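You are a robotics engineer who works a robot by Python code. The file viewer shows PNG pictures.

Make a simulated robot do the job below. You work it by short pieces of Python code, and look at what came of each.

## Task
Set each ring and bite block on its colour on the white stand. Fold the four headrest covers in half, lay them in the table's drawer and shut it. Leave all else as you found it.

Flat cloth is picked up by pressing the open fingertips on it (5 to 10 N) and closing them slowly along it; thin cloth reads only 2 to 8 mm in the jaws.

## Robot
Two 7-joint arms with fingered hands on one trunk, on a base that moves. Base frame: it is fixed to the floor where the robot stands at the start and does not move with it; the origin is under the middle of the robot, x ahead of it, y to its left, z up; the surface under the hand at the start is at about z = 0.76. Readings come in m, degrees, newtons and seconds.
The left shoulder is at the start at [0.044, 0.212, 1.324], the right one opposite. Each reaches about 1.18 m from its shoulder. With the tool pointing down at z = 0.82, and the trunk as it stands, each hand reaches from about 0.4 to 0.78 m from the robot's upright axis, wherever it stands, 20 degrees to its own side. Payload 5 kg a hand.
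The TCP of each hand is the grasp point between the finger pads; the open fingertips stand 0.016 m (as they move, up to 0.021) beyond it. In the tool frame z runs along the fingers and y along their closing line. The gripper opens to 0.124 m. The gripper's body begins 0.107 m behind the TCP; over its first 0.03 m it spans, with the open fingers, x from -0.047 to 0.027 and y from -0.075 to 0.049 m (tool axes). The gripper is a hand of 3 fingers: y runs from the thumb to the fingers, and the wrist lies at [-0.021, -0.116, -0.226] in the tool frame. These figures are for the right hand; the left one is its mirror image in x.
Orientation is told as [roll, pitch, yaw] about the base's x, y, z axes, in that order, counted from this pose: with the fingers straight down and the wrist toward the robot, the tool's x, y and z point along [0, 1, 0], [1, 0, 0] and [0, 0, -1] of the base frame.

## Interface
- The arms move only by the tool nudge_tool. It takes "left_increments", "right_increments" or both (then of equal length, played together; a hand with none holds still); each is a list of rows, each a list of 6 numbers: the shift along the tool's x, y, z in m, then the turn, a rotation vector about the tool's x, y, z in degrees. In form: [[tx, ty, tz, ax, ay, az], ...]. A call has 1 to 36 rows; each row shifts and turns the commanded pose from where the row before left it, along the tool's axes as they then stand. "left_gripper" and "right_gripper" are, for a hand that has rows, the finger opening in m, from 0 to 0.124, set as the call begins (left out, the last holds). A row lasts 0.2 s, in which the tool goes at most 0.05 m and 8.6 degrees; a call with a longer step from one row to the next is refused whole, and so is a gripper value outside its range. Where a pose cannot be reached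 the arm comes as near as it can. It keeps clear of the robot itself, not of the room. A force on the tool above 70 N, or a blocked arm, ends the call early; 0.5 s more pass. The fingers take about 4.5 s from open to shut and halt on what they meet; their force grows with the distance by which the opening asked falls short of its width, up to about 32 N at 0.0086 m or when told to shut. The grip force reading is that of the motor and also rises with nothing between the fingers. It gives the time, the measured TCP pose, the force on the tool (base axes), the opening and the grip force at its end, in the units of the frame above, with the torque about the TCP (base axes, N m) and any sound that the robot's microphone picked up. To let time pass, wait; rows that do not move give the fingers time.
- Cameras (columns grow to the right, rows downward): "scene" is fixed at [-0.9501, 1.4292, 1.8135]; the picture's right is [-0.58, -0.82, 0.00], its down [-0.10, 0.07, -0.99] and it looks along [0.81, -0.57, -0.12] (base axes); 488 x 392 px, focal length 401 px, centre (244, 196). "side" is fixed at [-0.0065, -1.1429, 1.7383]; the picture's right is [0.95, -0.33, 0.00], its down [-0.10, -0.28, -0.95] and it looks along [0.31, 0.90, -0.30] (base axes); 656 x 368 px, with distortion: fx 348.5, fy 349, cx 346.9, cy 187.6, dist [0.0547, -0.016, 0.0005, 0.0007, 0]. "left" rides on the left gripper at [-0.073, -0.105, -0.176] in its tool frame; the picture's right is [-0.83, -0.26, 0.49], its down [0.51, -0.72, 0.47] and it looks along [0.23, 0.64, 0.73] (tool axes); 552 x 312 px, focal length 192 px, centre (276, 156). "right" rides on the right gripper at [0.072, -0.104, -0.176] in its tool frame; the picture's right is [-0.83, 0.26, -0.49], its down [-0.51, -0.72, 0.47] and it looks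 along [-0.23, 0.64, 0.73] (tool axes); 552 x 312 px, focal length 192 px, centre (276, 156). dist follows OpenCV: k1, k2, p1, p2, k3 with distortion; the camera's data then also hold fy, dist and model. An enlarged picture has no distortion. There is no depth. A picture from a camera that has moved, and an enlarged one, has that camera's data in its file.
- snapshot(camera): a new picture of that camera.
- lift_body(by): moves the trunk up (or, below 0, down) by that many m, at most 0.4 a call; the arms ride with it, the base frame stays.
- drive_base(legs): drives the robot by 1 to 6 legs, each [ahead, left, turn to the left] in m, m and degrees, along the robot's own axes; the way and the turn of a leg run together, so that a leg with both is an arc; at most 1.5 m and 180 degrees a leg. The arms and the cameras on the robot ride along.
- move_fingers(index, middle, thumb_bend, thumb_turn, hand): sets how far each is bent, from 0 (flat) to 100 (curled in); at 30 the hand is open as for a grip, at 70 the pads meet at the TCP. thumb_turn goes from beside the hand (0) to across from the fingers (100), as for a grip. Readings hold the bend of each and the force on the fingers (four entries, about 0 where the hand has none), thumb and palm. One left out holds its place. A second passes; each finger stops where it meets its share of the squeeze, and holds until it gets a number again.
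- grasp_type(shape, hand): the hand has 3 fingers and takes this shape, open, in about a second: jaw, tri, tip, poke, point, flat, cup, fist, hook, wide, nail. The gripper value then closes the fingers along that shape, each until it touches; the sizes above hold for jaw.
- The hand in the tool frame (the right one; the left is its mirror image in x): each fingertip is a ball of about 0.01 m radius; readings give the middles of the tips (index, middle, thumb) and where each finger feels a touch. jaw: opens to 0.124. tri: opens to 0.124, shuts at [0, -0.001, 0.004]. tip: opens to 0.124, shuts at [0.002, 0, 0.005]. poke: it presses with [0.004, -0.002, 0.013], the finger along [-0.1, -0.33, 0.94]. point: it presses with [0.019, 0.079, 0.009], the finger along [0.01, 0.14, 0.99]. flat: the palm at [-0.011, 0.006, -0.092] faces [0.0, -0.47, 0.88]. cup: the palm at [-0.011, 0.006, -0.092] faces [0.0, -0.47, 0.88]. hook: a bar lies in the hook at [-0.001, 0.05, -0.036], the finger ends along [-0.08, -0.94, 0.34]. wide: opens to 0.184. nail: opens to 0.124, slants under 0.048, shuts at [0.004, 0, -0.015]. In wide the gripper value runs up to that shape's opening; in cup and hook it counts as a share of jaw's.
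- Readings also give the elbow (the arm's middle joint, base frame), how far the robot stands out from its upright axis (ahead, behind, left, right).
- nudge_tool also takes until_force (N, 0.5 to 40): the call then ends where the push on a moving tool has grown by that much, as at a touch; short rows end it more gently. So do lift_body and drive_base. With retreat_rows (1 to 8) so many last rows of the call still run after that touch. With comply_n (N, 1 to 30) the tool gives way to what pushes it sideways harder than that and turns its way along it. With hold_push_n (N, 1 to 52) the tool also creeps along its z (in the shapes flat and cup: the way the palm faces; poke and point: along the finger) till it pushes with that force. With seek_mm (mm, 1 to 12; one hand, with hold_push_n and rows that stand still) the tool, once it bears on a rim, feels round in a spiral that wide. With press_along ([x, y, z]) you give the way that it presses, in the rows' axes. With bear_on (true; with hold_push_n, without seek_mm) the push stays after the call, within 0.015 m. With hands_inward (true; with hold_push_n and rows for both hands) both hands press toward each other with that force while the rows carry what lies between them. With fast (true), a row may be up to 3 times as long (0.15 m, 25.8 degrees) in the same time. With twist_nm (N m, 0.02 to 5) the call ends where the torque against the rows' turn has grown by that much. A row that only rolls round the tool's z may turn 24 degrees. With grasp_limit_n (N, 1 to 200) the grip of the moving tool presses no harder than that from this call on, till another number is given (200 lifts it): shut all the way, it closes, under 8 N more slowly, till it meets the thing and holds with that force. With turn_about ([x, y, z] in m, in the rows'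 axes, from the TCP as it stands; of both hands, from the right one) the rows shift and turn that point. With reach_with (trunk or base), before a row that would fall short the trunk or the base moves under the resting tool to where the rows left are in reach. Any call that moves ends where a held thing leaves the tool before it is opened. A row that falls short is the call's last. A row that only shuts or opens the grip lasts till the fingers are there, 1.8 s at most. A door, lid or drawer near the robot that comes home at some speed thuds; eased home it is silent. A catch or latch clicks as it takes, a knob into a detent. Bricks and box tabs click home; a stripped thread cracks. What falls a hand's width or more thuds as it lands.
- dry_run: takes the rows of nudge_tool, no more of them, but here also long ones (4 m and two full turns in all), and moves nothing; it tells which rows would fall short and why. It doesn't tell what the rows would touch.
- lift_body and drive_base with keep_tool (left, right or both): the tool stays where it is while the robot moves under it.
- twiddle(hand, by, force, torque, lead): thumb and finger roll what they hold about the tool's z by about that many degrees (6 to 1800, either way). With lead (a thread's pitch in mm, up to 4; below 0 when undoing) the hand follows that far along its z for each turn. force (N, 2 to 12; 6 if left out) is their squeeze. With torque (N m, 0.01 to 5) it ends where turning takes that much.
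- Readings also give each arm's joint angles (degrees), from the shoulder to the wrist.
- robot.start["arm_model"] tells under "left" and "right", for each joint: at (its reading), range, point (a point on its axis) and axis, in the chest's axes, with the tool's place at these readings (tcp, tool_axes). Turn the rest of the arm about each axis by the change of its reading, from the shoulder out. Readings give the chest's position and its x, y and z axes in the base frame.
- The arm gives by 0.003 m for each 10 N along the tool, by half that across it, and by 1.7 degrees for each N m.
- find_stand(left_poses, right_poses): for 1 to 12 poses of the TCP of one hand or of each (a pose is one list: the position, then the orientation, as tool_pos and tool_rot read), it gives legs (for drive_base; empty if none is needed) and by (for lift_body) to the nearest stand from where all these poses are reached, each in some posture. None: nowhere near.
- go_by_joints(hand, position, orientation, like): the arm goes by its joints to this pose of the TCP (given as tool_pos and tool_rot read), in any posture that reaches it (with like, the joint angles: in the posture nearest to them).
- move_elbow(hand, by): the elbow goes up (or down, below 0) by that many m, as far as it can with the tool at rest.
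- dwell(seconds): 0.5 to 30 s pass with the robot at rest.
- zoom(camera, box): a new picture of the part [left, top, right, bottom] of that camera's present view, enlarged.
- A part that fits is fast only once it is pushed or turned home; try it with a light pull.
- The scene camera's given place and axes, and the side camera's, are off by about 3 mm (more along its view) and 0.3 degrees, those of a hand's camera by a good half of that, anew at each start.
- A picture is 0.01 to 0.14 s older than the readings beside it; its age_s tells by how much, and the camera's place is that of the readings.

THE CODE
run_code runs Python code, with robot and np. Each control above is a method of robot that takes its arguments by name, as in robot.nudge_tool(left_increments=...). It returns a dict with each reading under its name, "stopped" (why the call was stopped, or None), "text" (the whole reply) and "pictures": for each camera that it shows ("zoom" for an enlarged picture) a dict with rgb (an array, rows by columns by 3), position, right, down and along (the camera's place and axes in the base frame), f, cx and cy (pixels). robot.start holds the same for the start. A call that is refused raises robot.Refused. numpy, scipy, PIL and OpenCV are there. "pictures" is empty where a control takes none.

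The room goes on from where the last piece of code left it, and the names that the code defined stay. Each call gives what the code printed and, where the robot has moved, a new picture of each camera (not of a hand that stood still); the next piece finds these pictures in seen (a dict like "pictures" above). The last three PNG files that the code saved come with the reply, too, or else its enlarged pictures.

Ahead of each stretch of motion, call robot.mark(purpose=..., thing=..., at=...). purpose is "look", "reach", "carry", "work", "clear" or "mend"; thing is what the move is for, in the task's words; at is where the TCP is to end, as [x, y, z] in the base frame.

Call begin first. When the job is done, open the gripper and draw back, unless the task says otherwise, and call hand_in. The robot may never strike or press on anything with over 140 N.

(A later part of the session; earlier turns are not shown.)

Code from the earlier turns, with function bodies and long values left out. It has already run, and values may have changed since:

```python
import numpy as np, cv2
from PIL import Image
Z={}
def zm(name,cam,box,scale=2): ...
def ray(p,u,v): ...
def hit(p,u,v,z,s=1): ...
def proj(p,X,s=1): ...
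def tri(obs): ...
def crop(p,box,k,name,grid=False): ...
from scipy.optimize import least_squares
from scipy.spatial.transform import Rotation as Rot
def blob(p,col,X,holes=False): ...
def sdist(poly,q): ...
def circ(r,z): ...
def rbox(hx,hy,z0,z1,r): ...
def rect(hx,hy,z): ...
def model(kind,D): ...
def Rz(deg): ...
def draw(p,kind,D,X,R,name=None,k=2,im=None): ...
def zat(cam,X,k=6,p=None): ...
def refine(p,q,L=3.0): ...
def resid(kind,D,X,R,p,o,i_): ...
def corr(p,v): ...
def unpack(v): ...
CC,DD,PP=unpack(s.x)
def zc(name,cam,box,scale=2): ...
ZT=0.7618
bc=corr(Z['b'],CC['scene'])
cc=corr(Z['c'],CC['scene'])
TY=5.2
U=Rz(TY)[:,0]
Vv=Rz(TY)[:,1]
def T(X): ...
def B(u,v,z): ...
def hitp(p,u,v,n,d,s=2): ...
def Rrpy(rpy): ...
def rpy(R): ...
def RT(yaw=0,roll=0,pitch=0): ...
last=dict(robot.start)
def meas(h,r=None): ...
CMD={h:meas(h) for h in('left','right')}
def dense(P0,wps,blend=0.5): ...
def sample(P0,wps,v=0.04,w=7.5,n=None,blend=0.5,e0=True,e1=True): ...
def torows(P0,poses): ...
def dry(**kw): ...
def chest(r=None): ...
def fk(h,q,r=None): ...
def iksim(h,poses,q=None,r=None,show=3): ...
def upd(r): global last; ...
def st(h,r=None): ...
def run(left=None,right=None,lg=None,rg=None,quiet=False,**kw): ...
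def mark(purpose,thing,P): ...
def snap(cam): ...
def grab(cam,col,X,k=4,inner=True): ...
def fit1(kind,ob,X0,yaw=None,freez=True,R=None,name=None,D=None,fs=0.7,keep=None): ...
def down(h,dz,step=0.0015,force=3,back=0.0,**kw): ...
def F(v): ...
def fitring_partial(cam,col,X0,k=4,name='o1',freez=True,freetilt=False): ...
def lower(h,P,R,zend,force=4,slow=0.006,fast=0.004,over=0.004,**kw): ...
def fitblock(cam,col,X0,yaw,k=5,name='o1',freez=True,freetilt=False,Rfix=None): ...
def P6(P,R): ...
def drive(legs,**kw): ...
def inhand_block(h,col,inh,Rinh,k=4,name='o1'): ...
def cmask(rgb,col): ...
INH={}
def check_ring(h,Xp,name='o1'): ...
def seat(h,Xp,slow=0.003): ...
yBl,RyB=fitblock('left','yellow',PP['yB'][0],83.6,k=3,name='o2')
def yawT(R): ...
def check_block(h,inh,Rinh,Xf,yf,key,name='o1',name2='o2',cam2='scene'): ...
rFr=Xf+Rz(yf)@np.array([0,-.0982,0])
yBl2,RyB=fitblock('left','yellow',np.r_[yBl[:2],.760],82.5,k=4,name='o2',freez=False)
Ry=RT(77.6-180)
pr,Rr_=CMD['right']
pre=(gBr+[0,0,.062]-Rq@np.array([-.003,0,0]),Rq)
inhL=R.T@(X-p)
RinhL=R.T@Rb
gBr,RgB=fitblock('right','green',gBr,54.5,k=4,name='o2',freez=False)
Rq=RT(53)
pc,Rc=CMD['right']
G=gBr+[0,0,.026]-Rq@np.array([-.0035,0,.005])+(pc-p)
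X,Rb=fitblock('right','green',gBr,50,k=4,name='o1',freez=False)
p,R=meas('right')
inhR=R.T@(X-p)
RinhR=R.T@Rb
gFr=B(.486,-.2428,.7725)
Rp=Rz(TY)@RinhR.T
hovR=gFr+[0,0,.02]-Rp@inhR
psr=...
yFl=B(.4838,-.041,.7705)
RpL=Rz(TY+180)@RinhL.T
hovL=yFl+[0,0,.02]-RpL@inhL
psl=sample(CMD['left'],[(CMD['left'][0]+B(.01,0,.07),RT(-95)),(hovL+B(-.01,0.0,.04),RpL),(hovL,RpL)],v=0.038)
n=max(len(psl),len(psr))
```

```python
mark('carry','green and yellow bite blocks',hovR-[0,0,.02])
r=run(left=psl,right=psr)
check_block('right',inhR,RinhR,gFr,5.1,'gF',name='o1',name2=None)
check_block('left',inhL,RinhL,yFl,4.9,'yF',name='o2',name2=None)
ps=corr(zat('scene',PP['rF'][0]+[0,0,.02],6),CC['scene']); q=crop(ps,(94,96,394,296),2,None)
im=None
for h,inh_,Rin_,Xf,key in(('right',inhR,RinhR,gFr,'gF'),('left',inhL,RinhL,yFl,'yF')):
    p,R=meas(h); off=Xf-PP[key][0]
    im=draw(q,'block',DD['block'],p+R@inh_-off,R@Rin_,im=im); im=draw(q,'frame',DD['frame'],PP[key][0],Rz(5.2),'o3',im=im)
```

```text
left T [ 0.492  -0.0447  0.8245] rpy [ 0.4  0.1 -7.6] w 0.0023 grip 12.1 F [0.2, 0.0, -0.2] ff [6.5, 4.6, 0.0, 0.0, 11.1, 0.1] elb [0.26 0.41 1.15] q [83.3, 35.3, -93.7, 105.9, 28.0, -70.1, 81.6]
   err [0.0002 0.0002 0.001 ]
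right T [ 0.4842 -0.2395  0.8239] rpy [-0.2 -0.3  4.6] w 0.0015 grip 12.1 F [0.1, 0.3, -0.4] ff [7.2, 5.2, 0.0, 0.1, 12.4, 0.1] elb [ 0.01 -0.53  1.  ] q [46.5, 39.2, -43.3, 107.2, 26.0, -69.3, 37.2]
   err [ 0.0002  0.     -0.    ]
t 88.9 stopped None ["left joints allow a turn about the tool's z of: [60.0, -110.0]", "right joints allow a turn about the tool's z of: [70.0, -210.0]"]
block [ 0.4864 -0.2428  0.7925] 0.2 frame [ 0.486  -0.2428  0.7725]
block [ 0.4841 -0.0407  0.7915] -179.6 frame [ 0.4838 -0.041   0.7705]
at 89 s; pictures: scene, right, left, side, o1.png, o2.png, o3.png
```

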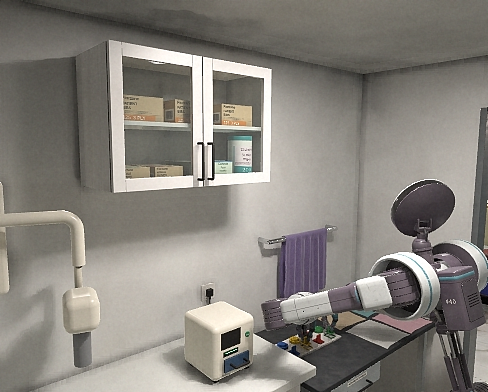

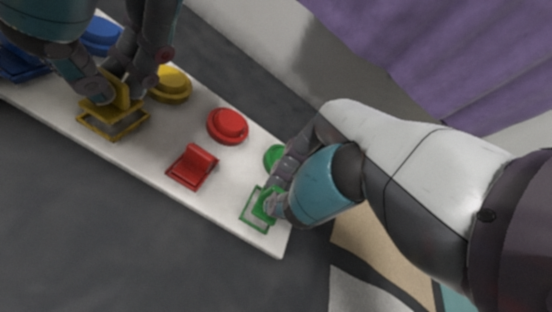

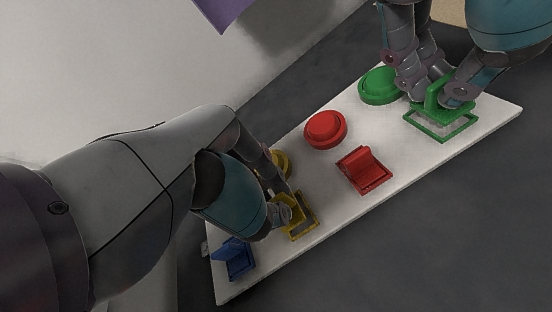

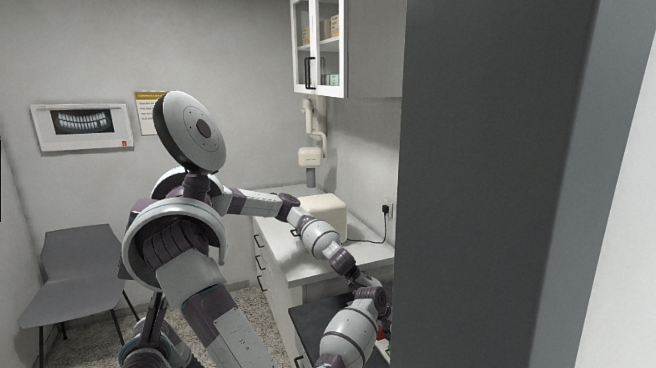

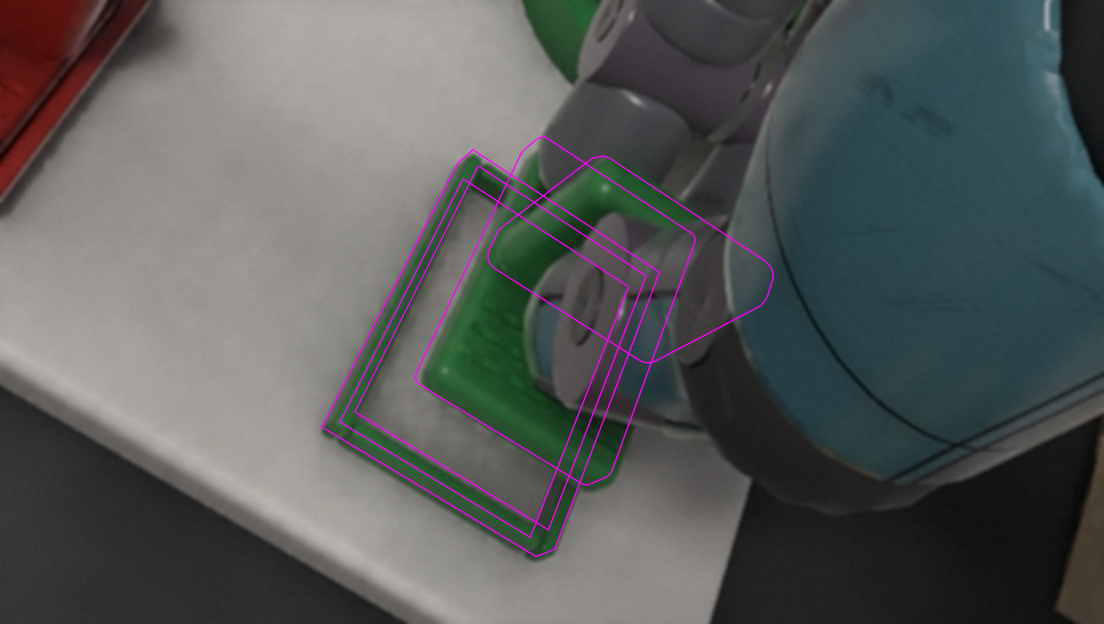

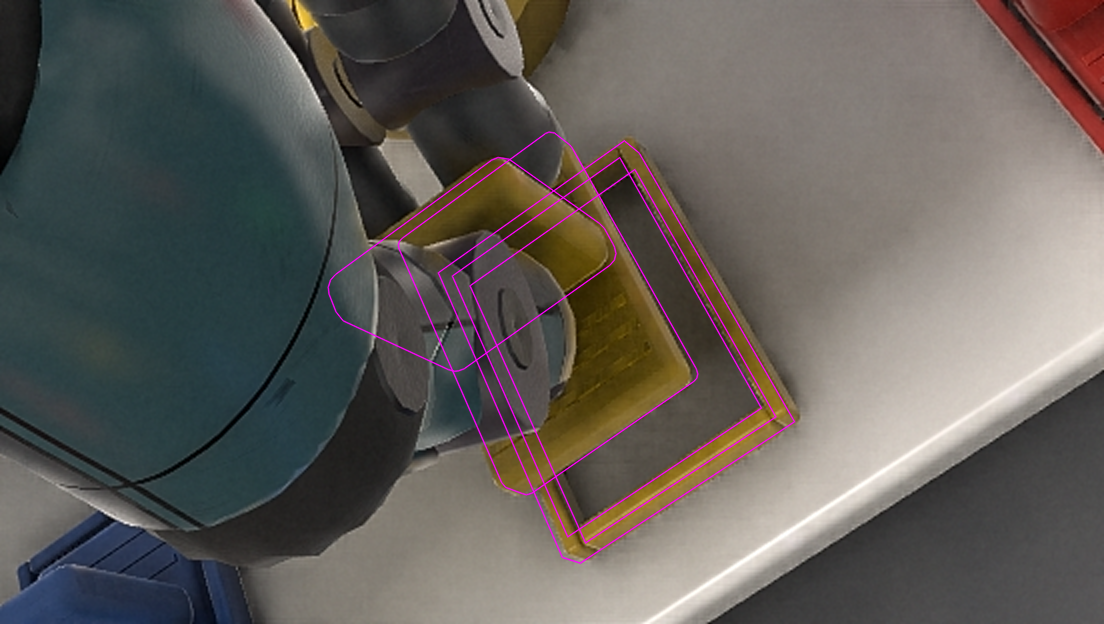

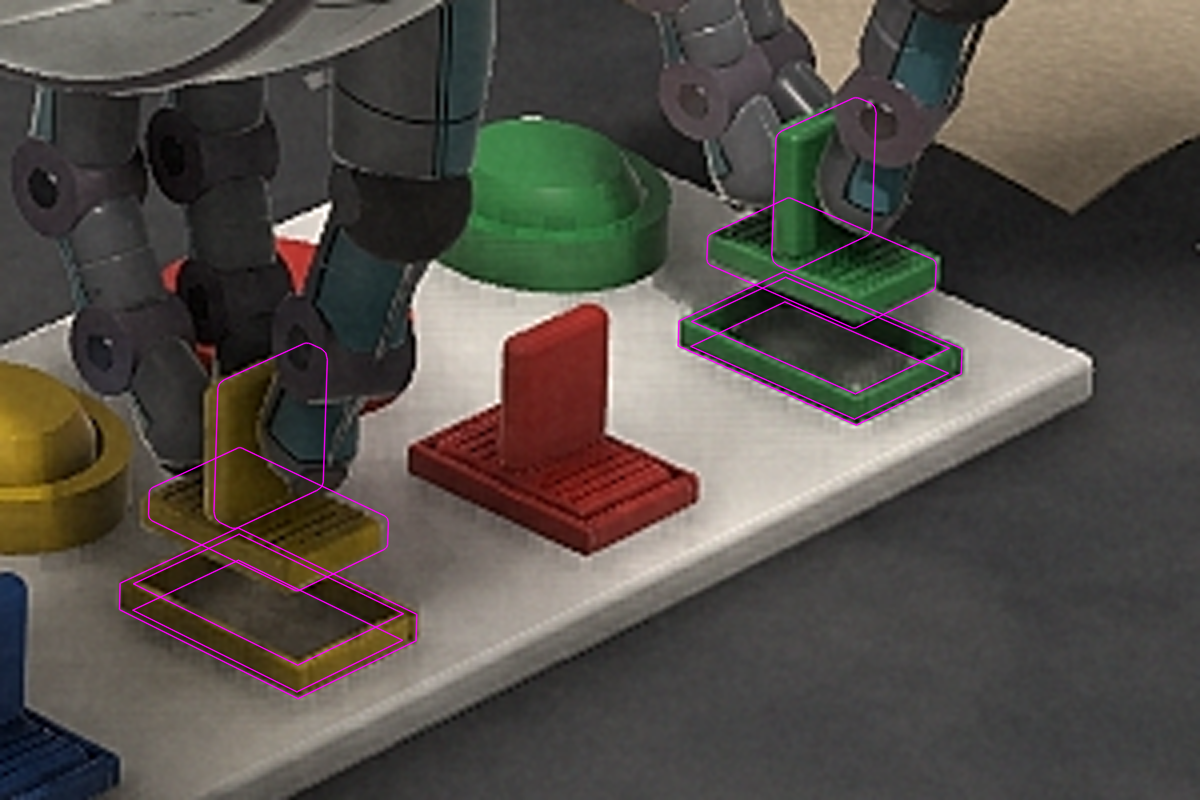

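```python
def allcont(p,col,X,rad=0.045):
    m=cmask(p['rgb'],col); M=cv2.resize(m*255,None,fx=2,fy=2,interpolation=cv2.INTER_LINEAR)>127
    cs,_=cv2.findContours(M.astype(np.uint8),cv2.RETR_CCOMP,cv2.CHAIN_APPROX_NONE); out=[]
    for c_ in cs:
        if len(c_)<60: continue
        q=((c_[:,0,:]+0.5)/2-0.5)[::4]; out.append(refine(p,q))
    q=np.vstack(out); uv=proj(p,X); rr=rad*p['f']/((X-p['position'])@p['along'])
    return q[np.linalg.norm(q-uv,axis=1)<rr]
def relfit(h,col,inh_,Rin_,Xf,key):
    p,R=meas(h); Xb0=p+R@inh_-Xf; Rb0=R@Rin_; oth='left' if h=='right' else 'right'
    views=[]
    for cam,XF in((h,Xf),(oth,PP[key][0]+(B(.003,-.003,-.0012) if oth=='right' else B(.001,.003,-.003))),('scene',PP[key][0])):
        pz=zat(cam,XF+[0,0,.02],6 if cam=='scene' else 3.5,snap(cam))
        if cam=='scene': pz=corr(pz,CC[cam])
        views.append((pz,XF,allcont(pz,col,XF+[0,0,.025]),0.25 if cam=='scene' else 0.6))
    bp,_=model('block',DD['block']); fo,fh=model('frame',DD['frame']); Rf=Rz(5.1)
    def F(v,fs=None):
        out=[]
        for j,(pz,XF,pts,sg) in enumerate(views):
            XF=XF+np.r_[v[6+2*j:8+2*j],0]/1000; Xb=XF+Xb0+v[:3]/1000; Rb=Rot.from_rotvec(np.radians(v[3:6])).as_matrix()@Rb0
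            d=np.min([sdist(proj(pz,P@Rb.T+Xb),pts) for P in bp],0)
            f_=np.maximum(sdist(proj(pz,fo[0]@Rf.T+XF),pts),-np.max([sdist(proj(pz,P@Rf.T+XF),pts) for P in fh],0))
            out.append(np.minimum(d,f_)*0.6/sg)
        return np.r_[np.concatenate(out),0.3*v]
    v=np.zeros(12)
    for fs in(2.5,1.2,0.6): s=least_squares(F,v,loss='cauchy',f_scale=fs); v=s.x
    Rb=Rot.from_rotvec(np.radians(v[3:6])).as_matrix()@Rb0
    print(col,'block rel frame T',T(Xb0+v[:3]/1000),'eul',Rot.from_matrix(Rz(-5.1)@Rb).as_euler('xyz',degrees=True).round(1),'offs',v[6:].round(1),'inl',np.mean(np.abs(s.fun)<1).round(2))
    ims=[]
    for j,(pz,XF,pts,sg) in enumerate(views):
        XF=XF+np.r_[v[6+2*j:8+2*j],0]/1000
        uv=proj(pz,XF+[0,0,.025]).astype(int); rr=int(0.05*pz['f']/((XF-pz['position'])@pz['along'])*(1.3 if j==1 else 1)); 
        l,t=max(0,uv[0]-rr),max(0,uv[1]-rr); q=crop(pz,(l,t,l+2*rr,t+2*rr),400/(2*rr),None)
        im=draw(q,'block',DD['block'],XF+Xb0+v[:3]/1000,Rb,k=1); im=draw(q,'frame',DD['frame'],XF,Rf,k=1,im=im)
        t_=np.zeros((400,400,3),np.uint8); t_[:im.shape[0],:im.shape[1]]=im[:400,:400]; ims.append(t_)
    return Xb0+v[:3]/1000,Rb,np.hstack(ims)
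dY,RbY,i1=relfit('left','yellow',inhL,RinhL,yFl,'yF')
dG,RbG,i2=relfit('right','green',inhR,RinhR,gFr,'gF')
Image.fromarray(np.vstack([i1,i2])).save('o1.png')
```

```text
yellow block rel frame T [0.0009 0.0021 0.0194] eul [   0.2   -1.7 -179.8] offs [ 0.1 -0.4 -0.2  0.6 -0.1 -0.2] inl 0.46
green block rel frame T [ 0.0003 -0.0008  0.0202] eul [ 0.   1.1 -1.2] offs [-0.6 -0.6 -1.6 -0.5  0.  -0.5] inl 0.6
at 89 s; pictures: o1.png
```

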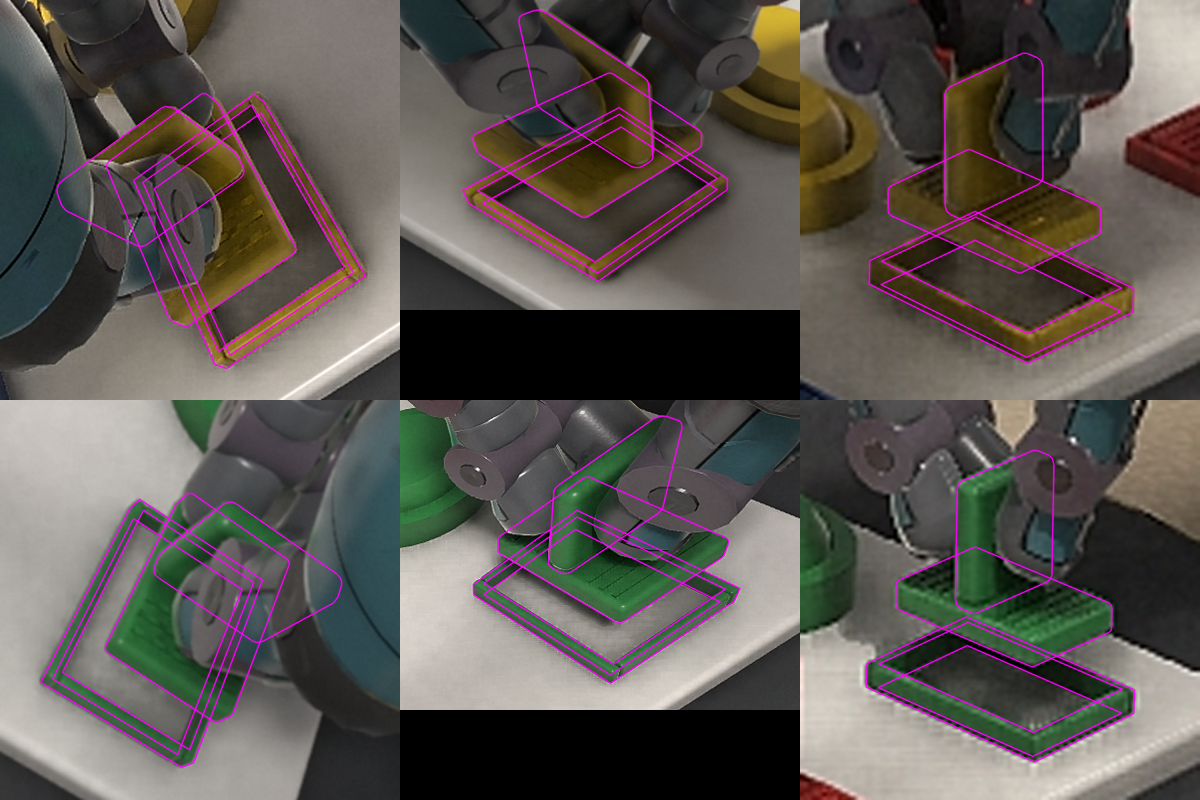

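```python
hs=[.016,.012,.008,.0065,.005,.0038,.0026,.0014,.0002,-.001,-.002,-.003]
def lw(h,d,dyaw=0):
    pc,Rc=CMD[h]; return [(pc-d*np.array([min(1,(k+1)/2)]*2+[1])+[0,0,z],Rz(dyaw*min(1,(k+1)/2))@Rc) for k,z in enumerate(hs)]
p0l,p0r=meas('left')[0],meas('right')[0]
r=run(left=lw('left',dY),right=lw('right',dG,1.0),until_force=3)
print('left rel',T(dY+meas('left')[0]-p0l),'right rel',T(dG+meas('right')[0]-p0r))
a1=zat('left',gFr+[0,0,.01],4,snap('left')); a2=zat('right',yFl+[0,0,.01],4,snap('right'))
Image.fromarray(np.hstack([a1['rgb'],a2['rgb']])).save('o1.png')
```

```text
left T [ 0.4911 -0.0466  0.8043] rpy [ 0.4  0.  -7.6] w 0.0023 grip 12.0 F [0.4, 0.1, 0.2] ff [6.8, 4.5, 0.1, 0.0, 11.4, 0.0] elb [0.26 0.4  1.14] q [81.7, 34.6, -93.9, 104.4, 26.3, -69.1, 81.9]
   err [0.0003 0.0004 0.0032]
right T [ 0.4839 -0.2384  0.8029] rpy [-0.2 -0.3  5.4] w 0.0015 grip 12.3 F [-0.1, 0.5, 0.9] ff [7.3, 5.3, 0.1, 0.0, 12.6, 0.0] elb [ 0.01 -0.53  0.99] q [45.5, 38.8, -43.8, 105.6, 25.3, -66.9, 36.3]
   err [0.0002 0.0002 0.0022]
t 92.0 stopped stopped in row 12 (right hand): the force on the tool changed by as much as was asked; the commanded pose now lies on the row's line, as far along as the tool got ["left joints allow a turn about the tool's z of: [60.0, -110.0]", "right joints allow a turn about the tool's z of: [70.0, -210.0]", "stopped in row 12 (right hand): the force on the tool changed by as much as was asked; the commanded pose now lies on the row's line, as far along as the tool got"]
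left rel [ 0.      0.0002 -0.0008] right rel [-0.      0.0002 -0.0008]
at 92 s; pictures: scene, right, left, side, o1.png
```

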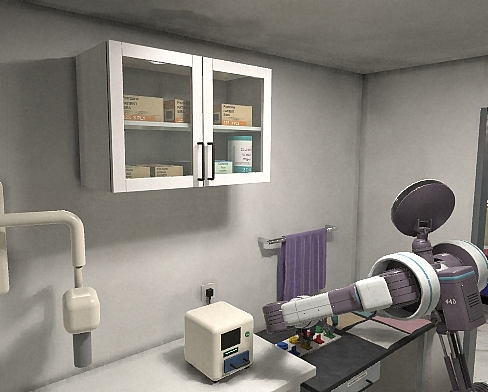

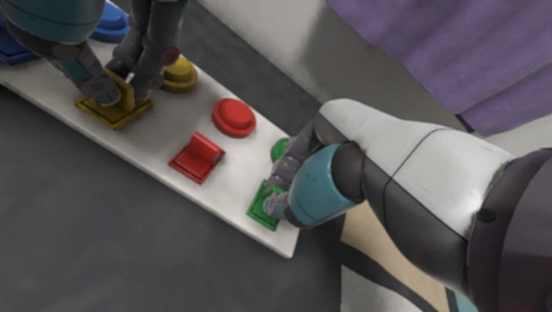

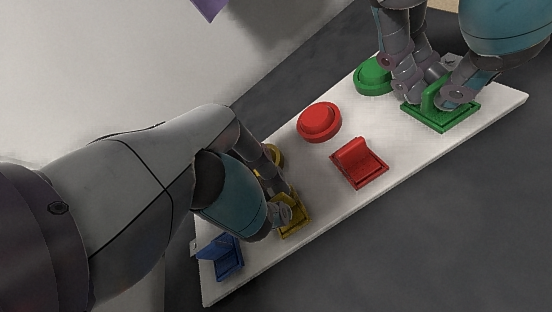

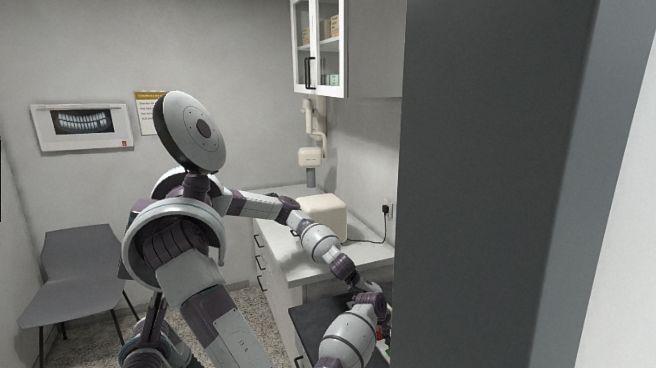

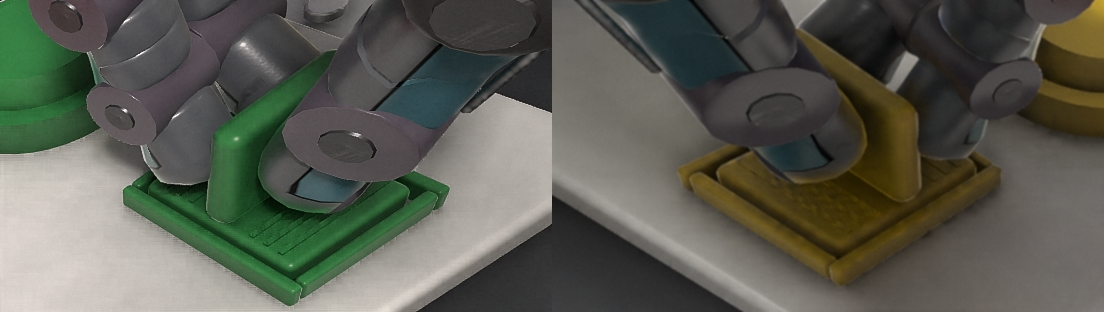

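```python
hl,hl2,hr=Z['hl'],Z['hl2'],Z['hr']
X,e=tri([(hl,772,443,2),(hl2,595,428,2),(hr,425,117,2)]); print('handle left corner',T(X),e)
X,e=tri([(hl2,388,190,2),(hr,515,380,2),(bc,915,680,2)]); print('handle right corner',T(X),e)
X,e=tri([(hr,583,357,2),(bc,852,645,2)]); print('handle right foot',T(X),e)
uf=T(X)[0]
print('front: bottom right',T(hitp(hr,650,588,U,uf)),'left top',T(hitp(bc,433,770,U,uf)),'right',T(hitp(cc,545,635,U,uf)),T(hitp(cc,543,720,U,uf)))
print('table front edge',T(hit(hl,100,425,ZT-.002,2)),T(hit(hl2,420,350,ZT-.002,2)),T(hit(hr,600,290,ZT,2)))
print('door foot',T(hit(hl2,413,84,0,2)),T(hit(hl2,398,97,0,2)),T(hit(hl2,310,176,0,2)),T(hit(hl2,470,2,0,2)))
sc=corr(snap('scene'),CC['scene'])
zc('o1','scene',[368,60,488,392],2); zc('o2','side',[0,150,330,368],2)
pz=zat('right',B(.42,-.40,.763),2,snap('right')); Image.fromarray(cv2.resize(pz['rgb'],None,fx=2,fy=2,interpolation=cv2.INTER_CUBIC)).save('o3.png')
```

```text
handle left corner [ 0.1719 -0.0151  0.6702] [0.0036, 0.004, 0.0005]
handle right corner [ 0.1721 -0.1722  0.6694] [0.0019, 0.0012, 0.001]
handle right foot [ 0.2031 -0.1749  0.6697] [0.0008, 0.0008]
front: bottom right [ 0.2031 -0.2961  0.6323] left top [0.2031 0.1106 0.7315] right [ 0.2031 -0.2978  0.7264] [ 0.2031 -0.3008  0.6609]
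table front edge [0.1976 0.0772 0.7598] [ 0.2015 -0.0246  0.7598] [ 0.197  -0.1637  0.7618]
door foot [ 0.022  -0.9583  0.    ] [ 0.0508 -0.9586  0.    ] [ 0.2247 -0.9558  0.    ] [-0.1243 -1.0116  0.    ]
at 92 s; pictures: o1.png, o2.png, o3.png
```

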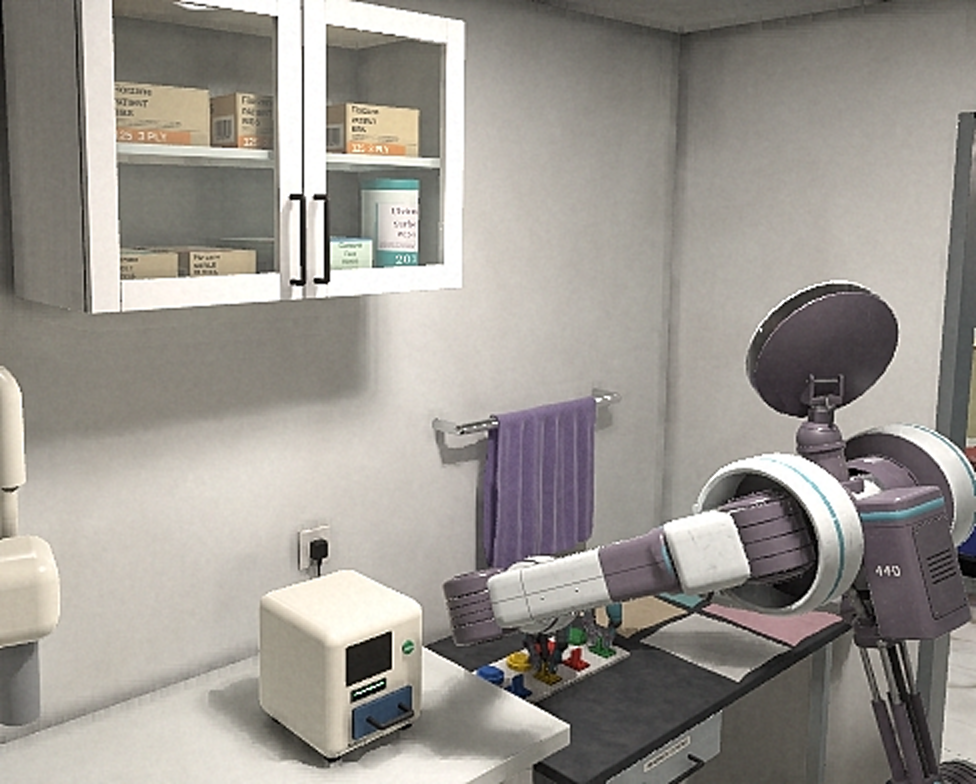

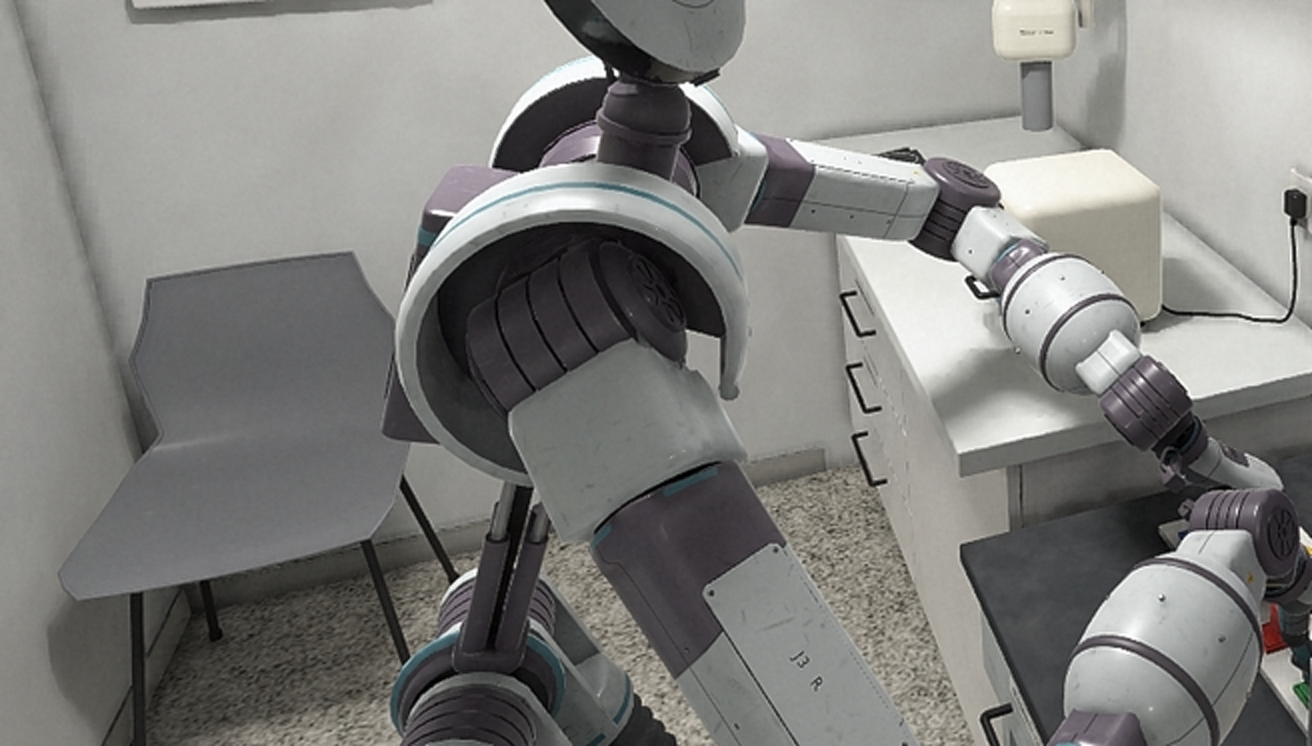

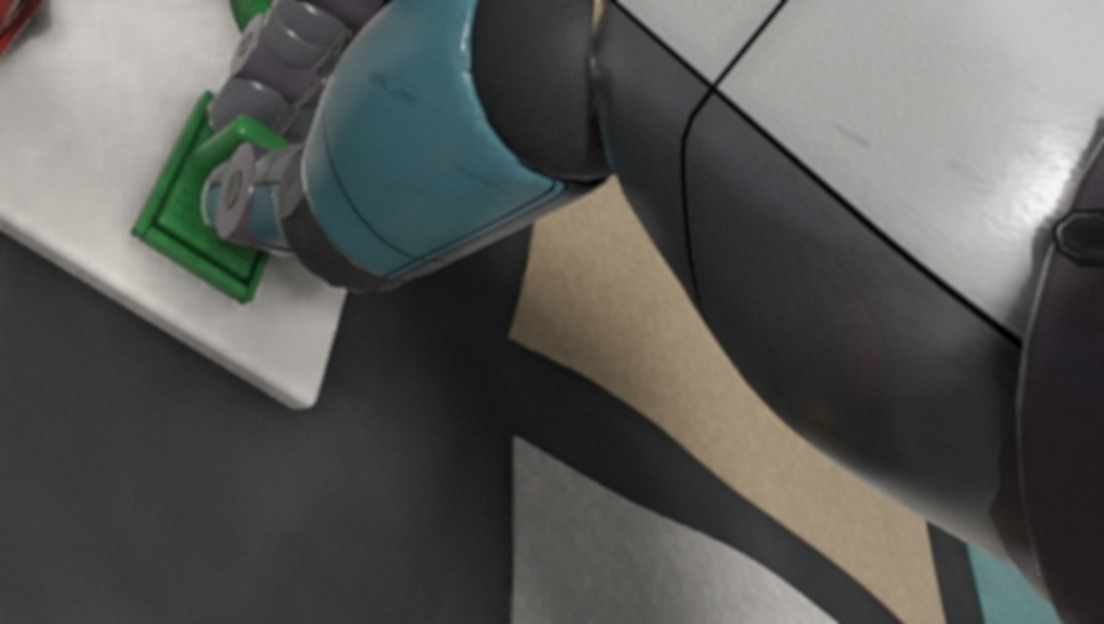

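```python
o2=Z['o2']
print('back wall',T(hit(o2,192,618,0,2)),T(hit(o2,150,700,0,2)),'chair legs',T(hit(o2,215,638,0,2)),T(hit(o2,405,665,0,2)))
def ortho(p,z=0.7635,u=(0.15,0.82),v=(-0.98,-0.30),res=0.0008):
    us=np.arange(u[1],u[0],-res); vs=np.arange(v[1],v[0],-res)
    UU,VV=np.meshgrid(us,vs,indexing='ij'); P=UU[...,None]*U+VV[...,None]*Vv+np.array([0,0,z])
    q=proj(p,P.reshape(-1,3)).reshape(UU.shape+(2,)).astype(np.float32)
    front=((P-p['position'])@p['along'])>0.01; q[~front]=-10
    im=cv2.remap(p['rgb'],q[...,0],q[...,1],cv2.INTER_CUBIC)
    return im,(u[1],v[1],res)
def grid(im,info,step=0.05):
    im=im.copy(); u1,v1,res=info
    for u in np.arange(np.floor(u1/step)*step,u1-im.shape[0]*res,-step):
        y=int(round((u1-u)/res)); im[y:y+1,::4]=(255,255,0); cv2.putText(im,'%.2f'%u,(2,y-2),0,0.4,(255,255,0))
    for v in np.arange(np.floor(v1/step)*step,v1-im.shape[1]*res,-step):
        x=int(round((v1-v)/res)); im[::4,x:x+1]=(255,255,0); cv2.putText(im,'%.2f'%v,(x+2,12),0,0.4,(255,255,0))
    return im
im,info=ortho(cc); Image.fromarray(grid(im,info)).save('o1.png')
p=zc('o3','scene',[335,290,435,370],2); im,info=ortho(p); Image.fromarray(grid(im,info)).save('o2.png')
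```

```text
back wall [-1.1055  1.6449  0.    ] [-1.1114  1.3931  0.    ] chair legs [-1.0445  1.5513  0.    ] [-0.6761  1.302   0.    ]
at 92 s; pictures: o1.png, o3.png, o2.png
```

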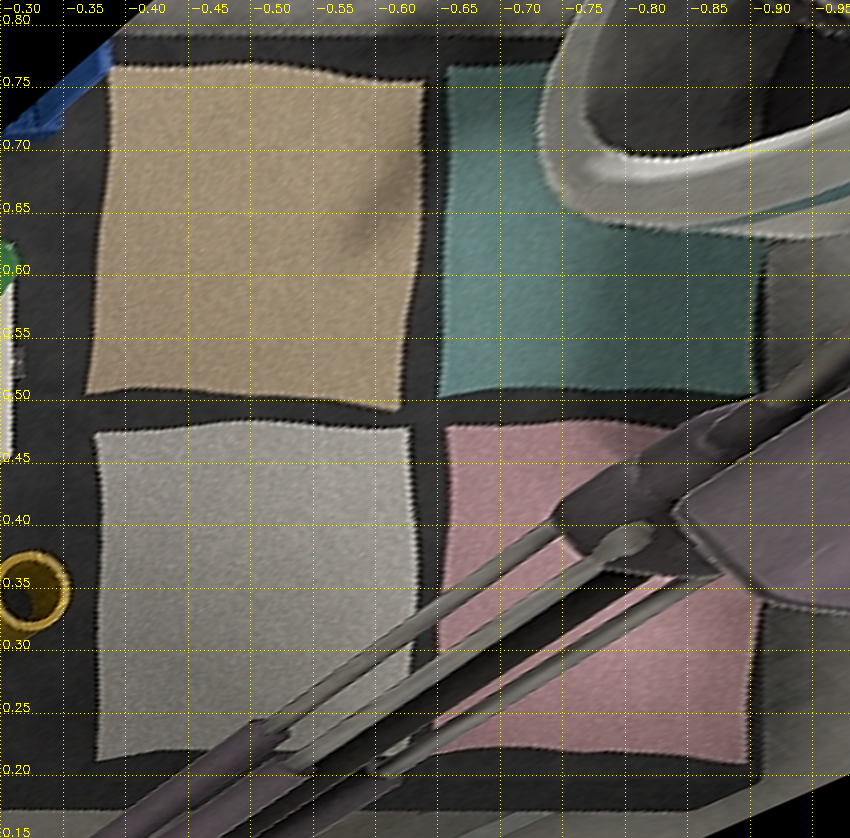

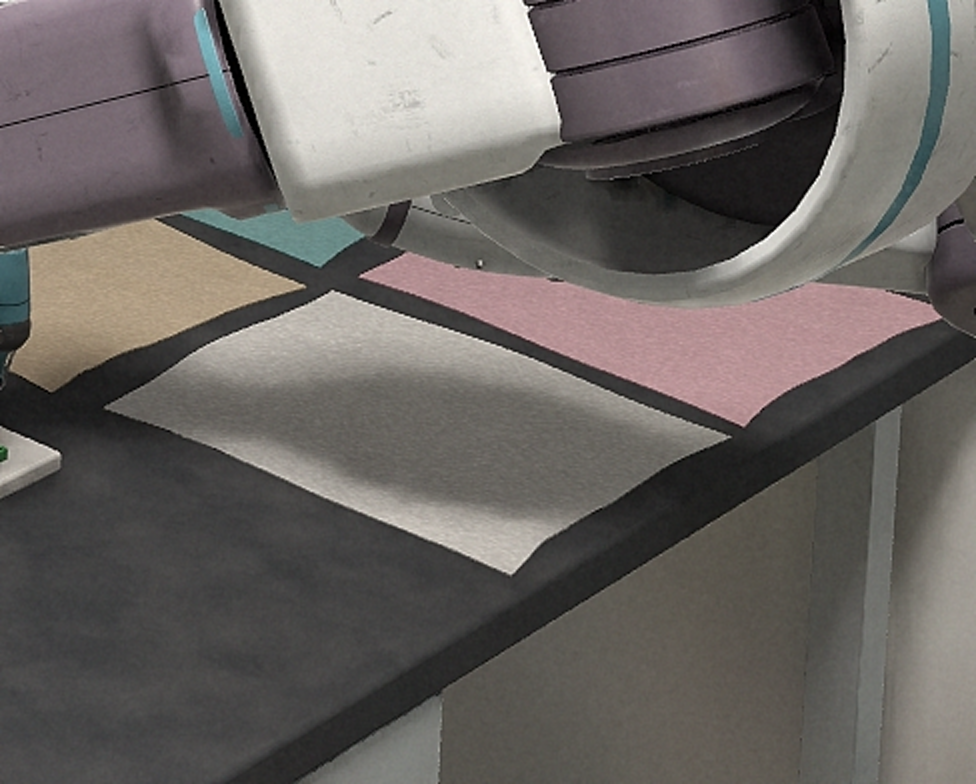

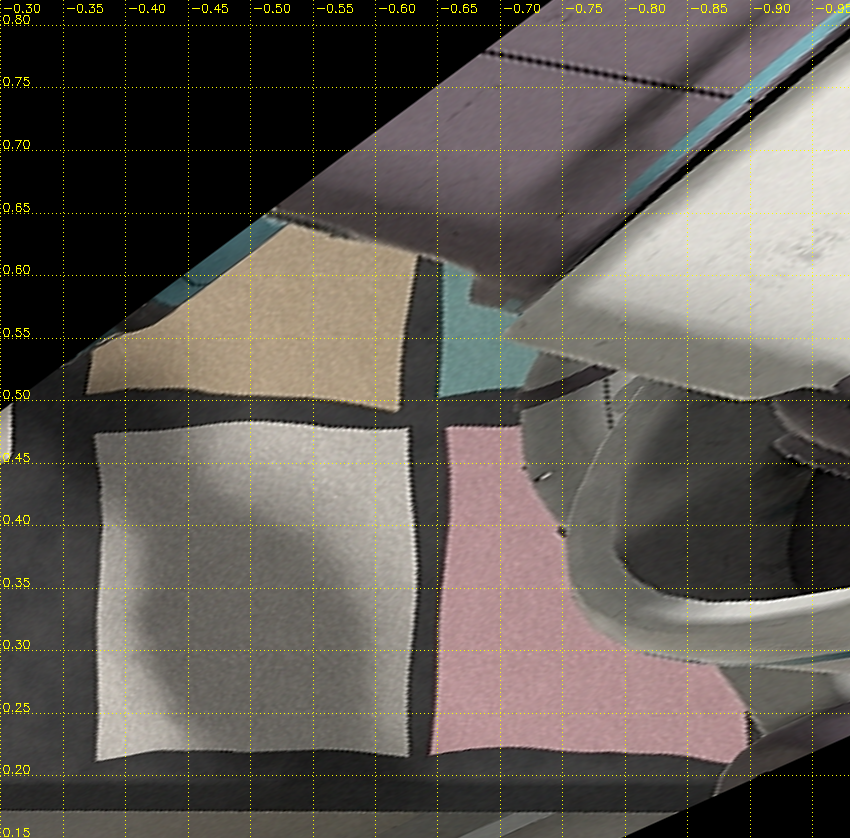

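```python
def fake(u,v,dz=0,head=None):
    r=dict(last); x,y,hd=last['robot x, y, heading']; d=B(u,v,0)-np.array([x,y,0])
    c0=np.array(last['chest position']); C=np.array(last['chest axes']).T
    if head is not None:
        Q=Rz(head+TY-hd); c0=np.array([x,y,0])+Q@(c0-np.array([x,y,0])); C=Q@C
    r['chest position']=c0+d+[0,0,dz]; r['chest axes']=C.T; return r,d
print(T(np.r_[last['robot x, y, heading'][:2],0]))
r_,d=fake(-.45,-.28,head=0)
RH=RT(0,0,-62)
sL=(meas('left')[0]+d+[0,0,.07],RT()); sR=(meas('right')[0]+d+[0,0,.07],RT())
print('left: handle, pull, grey, drawer')
q=iksim('left',sample(sL,[(B(.10,-.15,.78),RT(0,0,-35)),(B(.11,-.094,.68),RH),(B(.172,-.094,.67),RH)]),r=r_,show=5)
q=iksim('left',sample((B(.172,-.094,.67),RH),[(B(-.11,-.094,.67),RH)]),q=q,r=r_,show=5)
q=iksim('left',sample((B(-.11,-.094,.67),RH),[(B(-.15,-.094,.70),RH),(B(-.1,-.2,.88),RT(0,0,-30)),(B(.345,-.40,.86),RT(-5)),(B(.345,-.40,.78),RT(-5))]),q=q,r=r_,show=8)
q=iksim('left',sample((B(.345,-.40,.78),RT(-5)),[(B(.3,-.40,.93),RT(-5)),(B(.0,.005,.90),RT(-5)),(B(.12,.005,.66),RT(-5))]),q=q,r=r_,show=6)
print('right: grey, drawer')
q=iksim('right',sample(sR,[(B(.345,-.6,.78),RT(5))]),r=r_,show=8)
q=iksim('right',sample((B(.345,-.6,.78),RT(5)),[(B(.3,-.6,.93),RT(5)),(B(.0,-.193,.90),RT(5)),(B(.12,-.193,.66),RT(5))]),q=q,r=r_,show=6)
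r=robot.find_stand(left_poses=[P6(B(.172,-.094,.67),RH),P6(B(-.11,-.094,.67),RH),P6(B(.345,-.4,.78),RT(-5)),P6(B(.0,.005,.9),RT(-5)),P6(B(.0,.005,.66),RT(-5))],right_poses=[P6(B(.345,-.6,.78),RT(5)),P6(B(.0,-.193,.9),RT(5)),P6(B(0,-.193,.66),RT(5))]); print(r['text'])
```

```text
[-0.1921 -0.0165  0.    ]
left: handle, pull, grey, drawer
0 tcp [ 0.22 -0.3   0.87] elb [-0.01  0.15  1.15] wr [ 0.1  -0.28  1.09] [ 84.  30. -92. 108.  27. -79.  86.] 0.0
5 tcp [ 0.12 -0.18  0.79] elb [-0.13  0.26  1.09] wr [-0.09 -0.15  0.93] [  70.   46. -105.  122.  -26.  -81.  106.] 0.0
10 tcp [ 0.14 -0.09  0.68] elb [-0.18  0.22  1.01] wr [-0.12 -0.07  0.68] [  56.   40. -111.   89.  -68.  -91.  135.] 0.0
12 tcp [ 0.17 -0.09  0.67] elb [-0.17  0.2   1.01] wr [-0.08 -0.07  0.67] [  57.   38. -110.   85.  -67.  -88.  137.] 0.0
0 tcp [ 0.16 -0.09  0.67] elb [-0.17  0.21  1.01] wr [-0.1  -0.07  0.67] [  56.   39. -110.   86.  -68.  -89.  136.] 0.0
5 tcp [-0.03 -0.09  0.67] elb [-0.24  0.24  0.99] wr [-0.29 -0.07  0.67] [  47.   43. -116.   97.  -77. -103.  130.] 0.0
8 tcp [-0.11 -0.09  0.67] elb [-0.27  0.24  0.98] wr [-0.36 -0.07  0.67] [  42.   43. -118.   99.  -82. -109.  128.] 0.0
0 tcp [-0.12 -0.09  0.68] elb [-0.28  0.24  0.98] wr [-0.38 -0.07  0.68] [  42.   43. -119.  101.  -83. -110.  126.] 0.0
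8 tcp [-0.02 -0.23  0.88] elb [-0.16  0.23  1.04] wr [-0.22 -0.21  1.03] [  59.   42.  -99.  141.  -27. -100.   92.] 0.0
16 tcp [ 0.26 -0.36  0.86] elb [-0.02  0.09  1.09] wr [ 0.13 -0.33  1.08] [ 76.  22. -82. 100.  20. -78.  75.] 0.0
21 tcp [ 0.34 -0.4   0.78] elb [-0.    0.    1.08] wr [ 0.23 -0.37  1.01] [ 76.  12. -82.  75.  26. -65.  67.] 0.0
0 tcp [ 0.34 -0.4   0.8 ] elb [0.   0.01 1.08] wr [ 0.23 -0.37  1.02] [ 77.  13. -81.  77.  26. -67.  67.] 0.0
6 tcp [ 0.23 -0.31  0.92] elb [-0.02  0.14  1.12] wr [ 0.12 -0.28  1.15] [ 79.  30. -78. 109.  31. -83.  71.] 0.0
12 tcp [ 0.09 -0.12  0.91] elb [-0.18  0.33  1.16] wr [-0.02 -0.09  1.13] [ 71.  59. -78. 134.  28. -76.  73.] 0.0
18 tcp [0.07 0.   0.77] elb [-0.27  0.37  1.18] wr [-0.05  0.04  0.99] [ 59.  69. -83. 123.  14. -52.  75.] 0.0
22 tcp [0.12 0.   0.66] elb [-0.23  0.33  1.11] wr [0.01 0.04 0.89] [ 57.  60. -84. 106.  10. -44.  76.] 0.0
right: grey, drawer
0 tcp [ 0.24 -0.51  0.87] elb [-0.22 -0.81  1.02] wr [ 0.12 -0.53  1.09] [ 45.  45. -38. 112.  27. -75.  43.] 0.0
6 tcp [ 0.34 -0.6   0.78] elb [-0.18 -0.79  1.03] wr [ 0.23 -0.63  1.01] [ 50.  42. -39.  85.  37. -56.  24.] 0.0
0 tcp [ 0.34 -0.6   0.8 ] elb [-0.18 -0.8   1.03] wr [ 0.23 -0.63  1.02] [ 50.  43. -39.  87.  37. -57.  25.] 0.0
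6 tcp [ 0.23 -0.51  0.92] elb [-0.2  -0.83  1.05] wr [ 0.12 -0.54  1.15] [ 49.  48. -38. 115.  34. -77.  40.] 0.0
12 tcp [ 0.09 -0.32  0.91] elb [-0.19 -0.72  0.97] wr [-0.02 -0.35  1.13] [ 46.  33. -51. 131.  14. -96.  56.] 0.0
18 tcp [ 0.07 -0.19  0.77] elb [-0.2  -0.63  0.91] wr [-0.05 -0.22  0.99] [ 42.  21. -65. 115.  -2. -88.  63.] 0.0
22 tcp [ 0.12 -0.19  0.66] elb [-0.2  -0.61  0.91] wr [ 0.01 -0.22  0.89] [ 42.  19. -66.  98.  -3. -73.  64.] 0.0
legs: [[0.0, -0.45, 0.0]]
by: 0.0
at 92 s; pictures: scene, side
```

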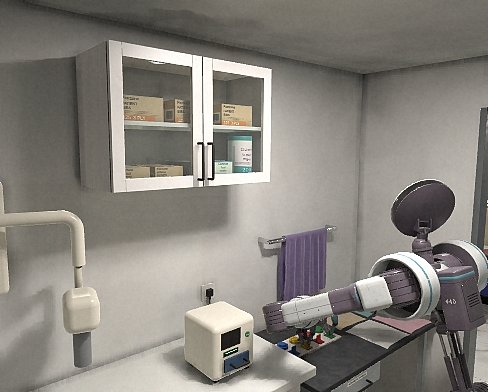

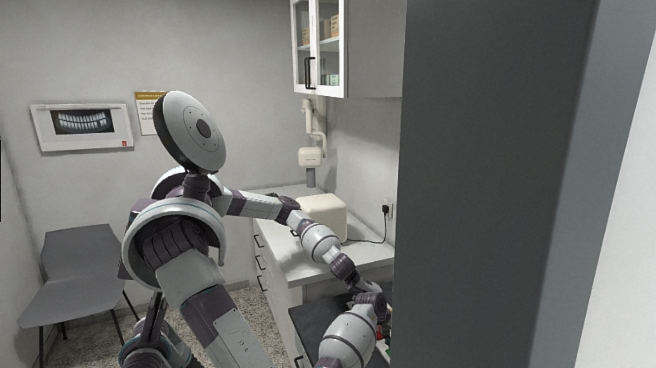

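```python
mark('clear','bite blocks',CMD['left'][0]+[0,0,.07])
r=run(left=[CMD['left']],right=[CMD['right']],lg=0.026,rg=0.026,quiet=True)
pl,Rl=CMD['left']; pr,Rr_=CMD['right']
r=run(left=sample(CMD['left'],[(pl+B(0,0,.05),Rl),(pl+B(-.02,.02,.07),Rl)],n=6),right=sample(CMD['right'],[(pr+B(0,0,.05),Rr_),(pr+B(0,-.015,.07),Rr_)],n=6))
a1=zat('left',PP['rF'][0]+B(.04,-.03,.01),1.8,snap('left')); a2=zat('right',PP['yF'][0]+B(.04,0.02,.01),1.8,snap('right'))
Image.fromarray(np.hstack([a1['rgb'],a2['rgb']])).save('o1.png')
def legs_to(u,v,head=0):
    x,y,hd=last['robot x, y, heading']; d=B(u,v,0)-np.array([x,y,0]); turn=head+TY-hd
    # a leg is an arc: the chord lies half the turn off the start heading
    e=Rz(-(hd+turn/2))@d; k=1 if abs(turn)<1e-3 else np.radians(turn/2)/np.sin(np.radians(turn/2))
    return [[float(e[0]*k),float(e[1]*k),float(turn)]]
print(legs_to(-.50,-.30))
mark('reach','drawer handle',B(.172,-.094,.67))
r=drive(legs_to(-.50,-.30))
print(T(np.r_[last['robot x, y, heading'][:2],0]))
```

```text
t 93.5 stopped None ["left joints allow a turn about the tool's z of: [60.0, -110.0]", "right joints allow a turn about the tool's z of: [70.0, -210.0]"]
left T [ 0.4718 -0.0268  0.8739] rpy [ 0.4  0.  -7.6] w 0.0258 grip 0.1 F [-0.1, -0.1, -0.3] ff [0.1, 0.0, 0.0, 0.0, 0.0, 0.0] elb [0.26 0.43 1.17] q [85.1, 39.1, -91.6, 113.0, 30.4, -74.2, 80.8]
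   err [ 0.0007 -0.0002 -0.0004]
right T [ 0.4842 -0.2539  0.8722] rpy [-0.2 -0.3  5.4] w 0.0239 grip 0.0 F [-0.5, 0.5, 0.1] ff [0.0, 0.0, 0.0, 0.0, 0.0, 0.0] elb [ 0.02 -0.54  1.01] q [48.5, 41.3, -41.0, 110.3, 30.3, -72.8, 35.4]
   err [ 0.0003 -0.0005 -0.0007]
t 95.2 stopped None ["left joints allow a turn about the tool's z of: [230.0, -100.0]", "right joints allow a turn about the tool's z of: [60.0, -210.0]"]
[[-0.2943282362963987, -0.29784153961828036, 5.4]]
left T [ 0.1518 -0.2437  0.8747] rpy [ 0.5 -0.1 -1.9] w 0.0258 grip 0.1 F [-0.4, -0.4, 0.0] ff [0.0, 0.0, 0.0, 0.1, 0.1, 0.1] elb [-0.11  0.19  1.17] q [85.1, 39.1, -91.6, 113.0, 30.4, -74.3, 80.8]
right T [ 0.187  -0.4688  0.873 ] rpy [-0.1 -0.4 11.1] w 0.0239 grip 0.2 F [-0.1, -0.1, -0.2] ff [0.0, 0.0, 0.0, 0.1, 0.0, 0.0] elb [-0.25 -0.8   1.02] q [48.5, 41.3, -41.0, 110.3, 30.3, -72.7, 35.4]
None [-0.4811, -0.3404, 5.8] [0.77, 0.26, 0.56, 0.61] 98.2
[-0.51   -0.2954  0.    ]
at 98 s; pictures: scene, right, left, side, o1.png
```

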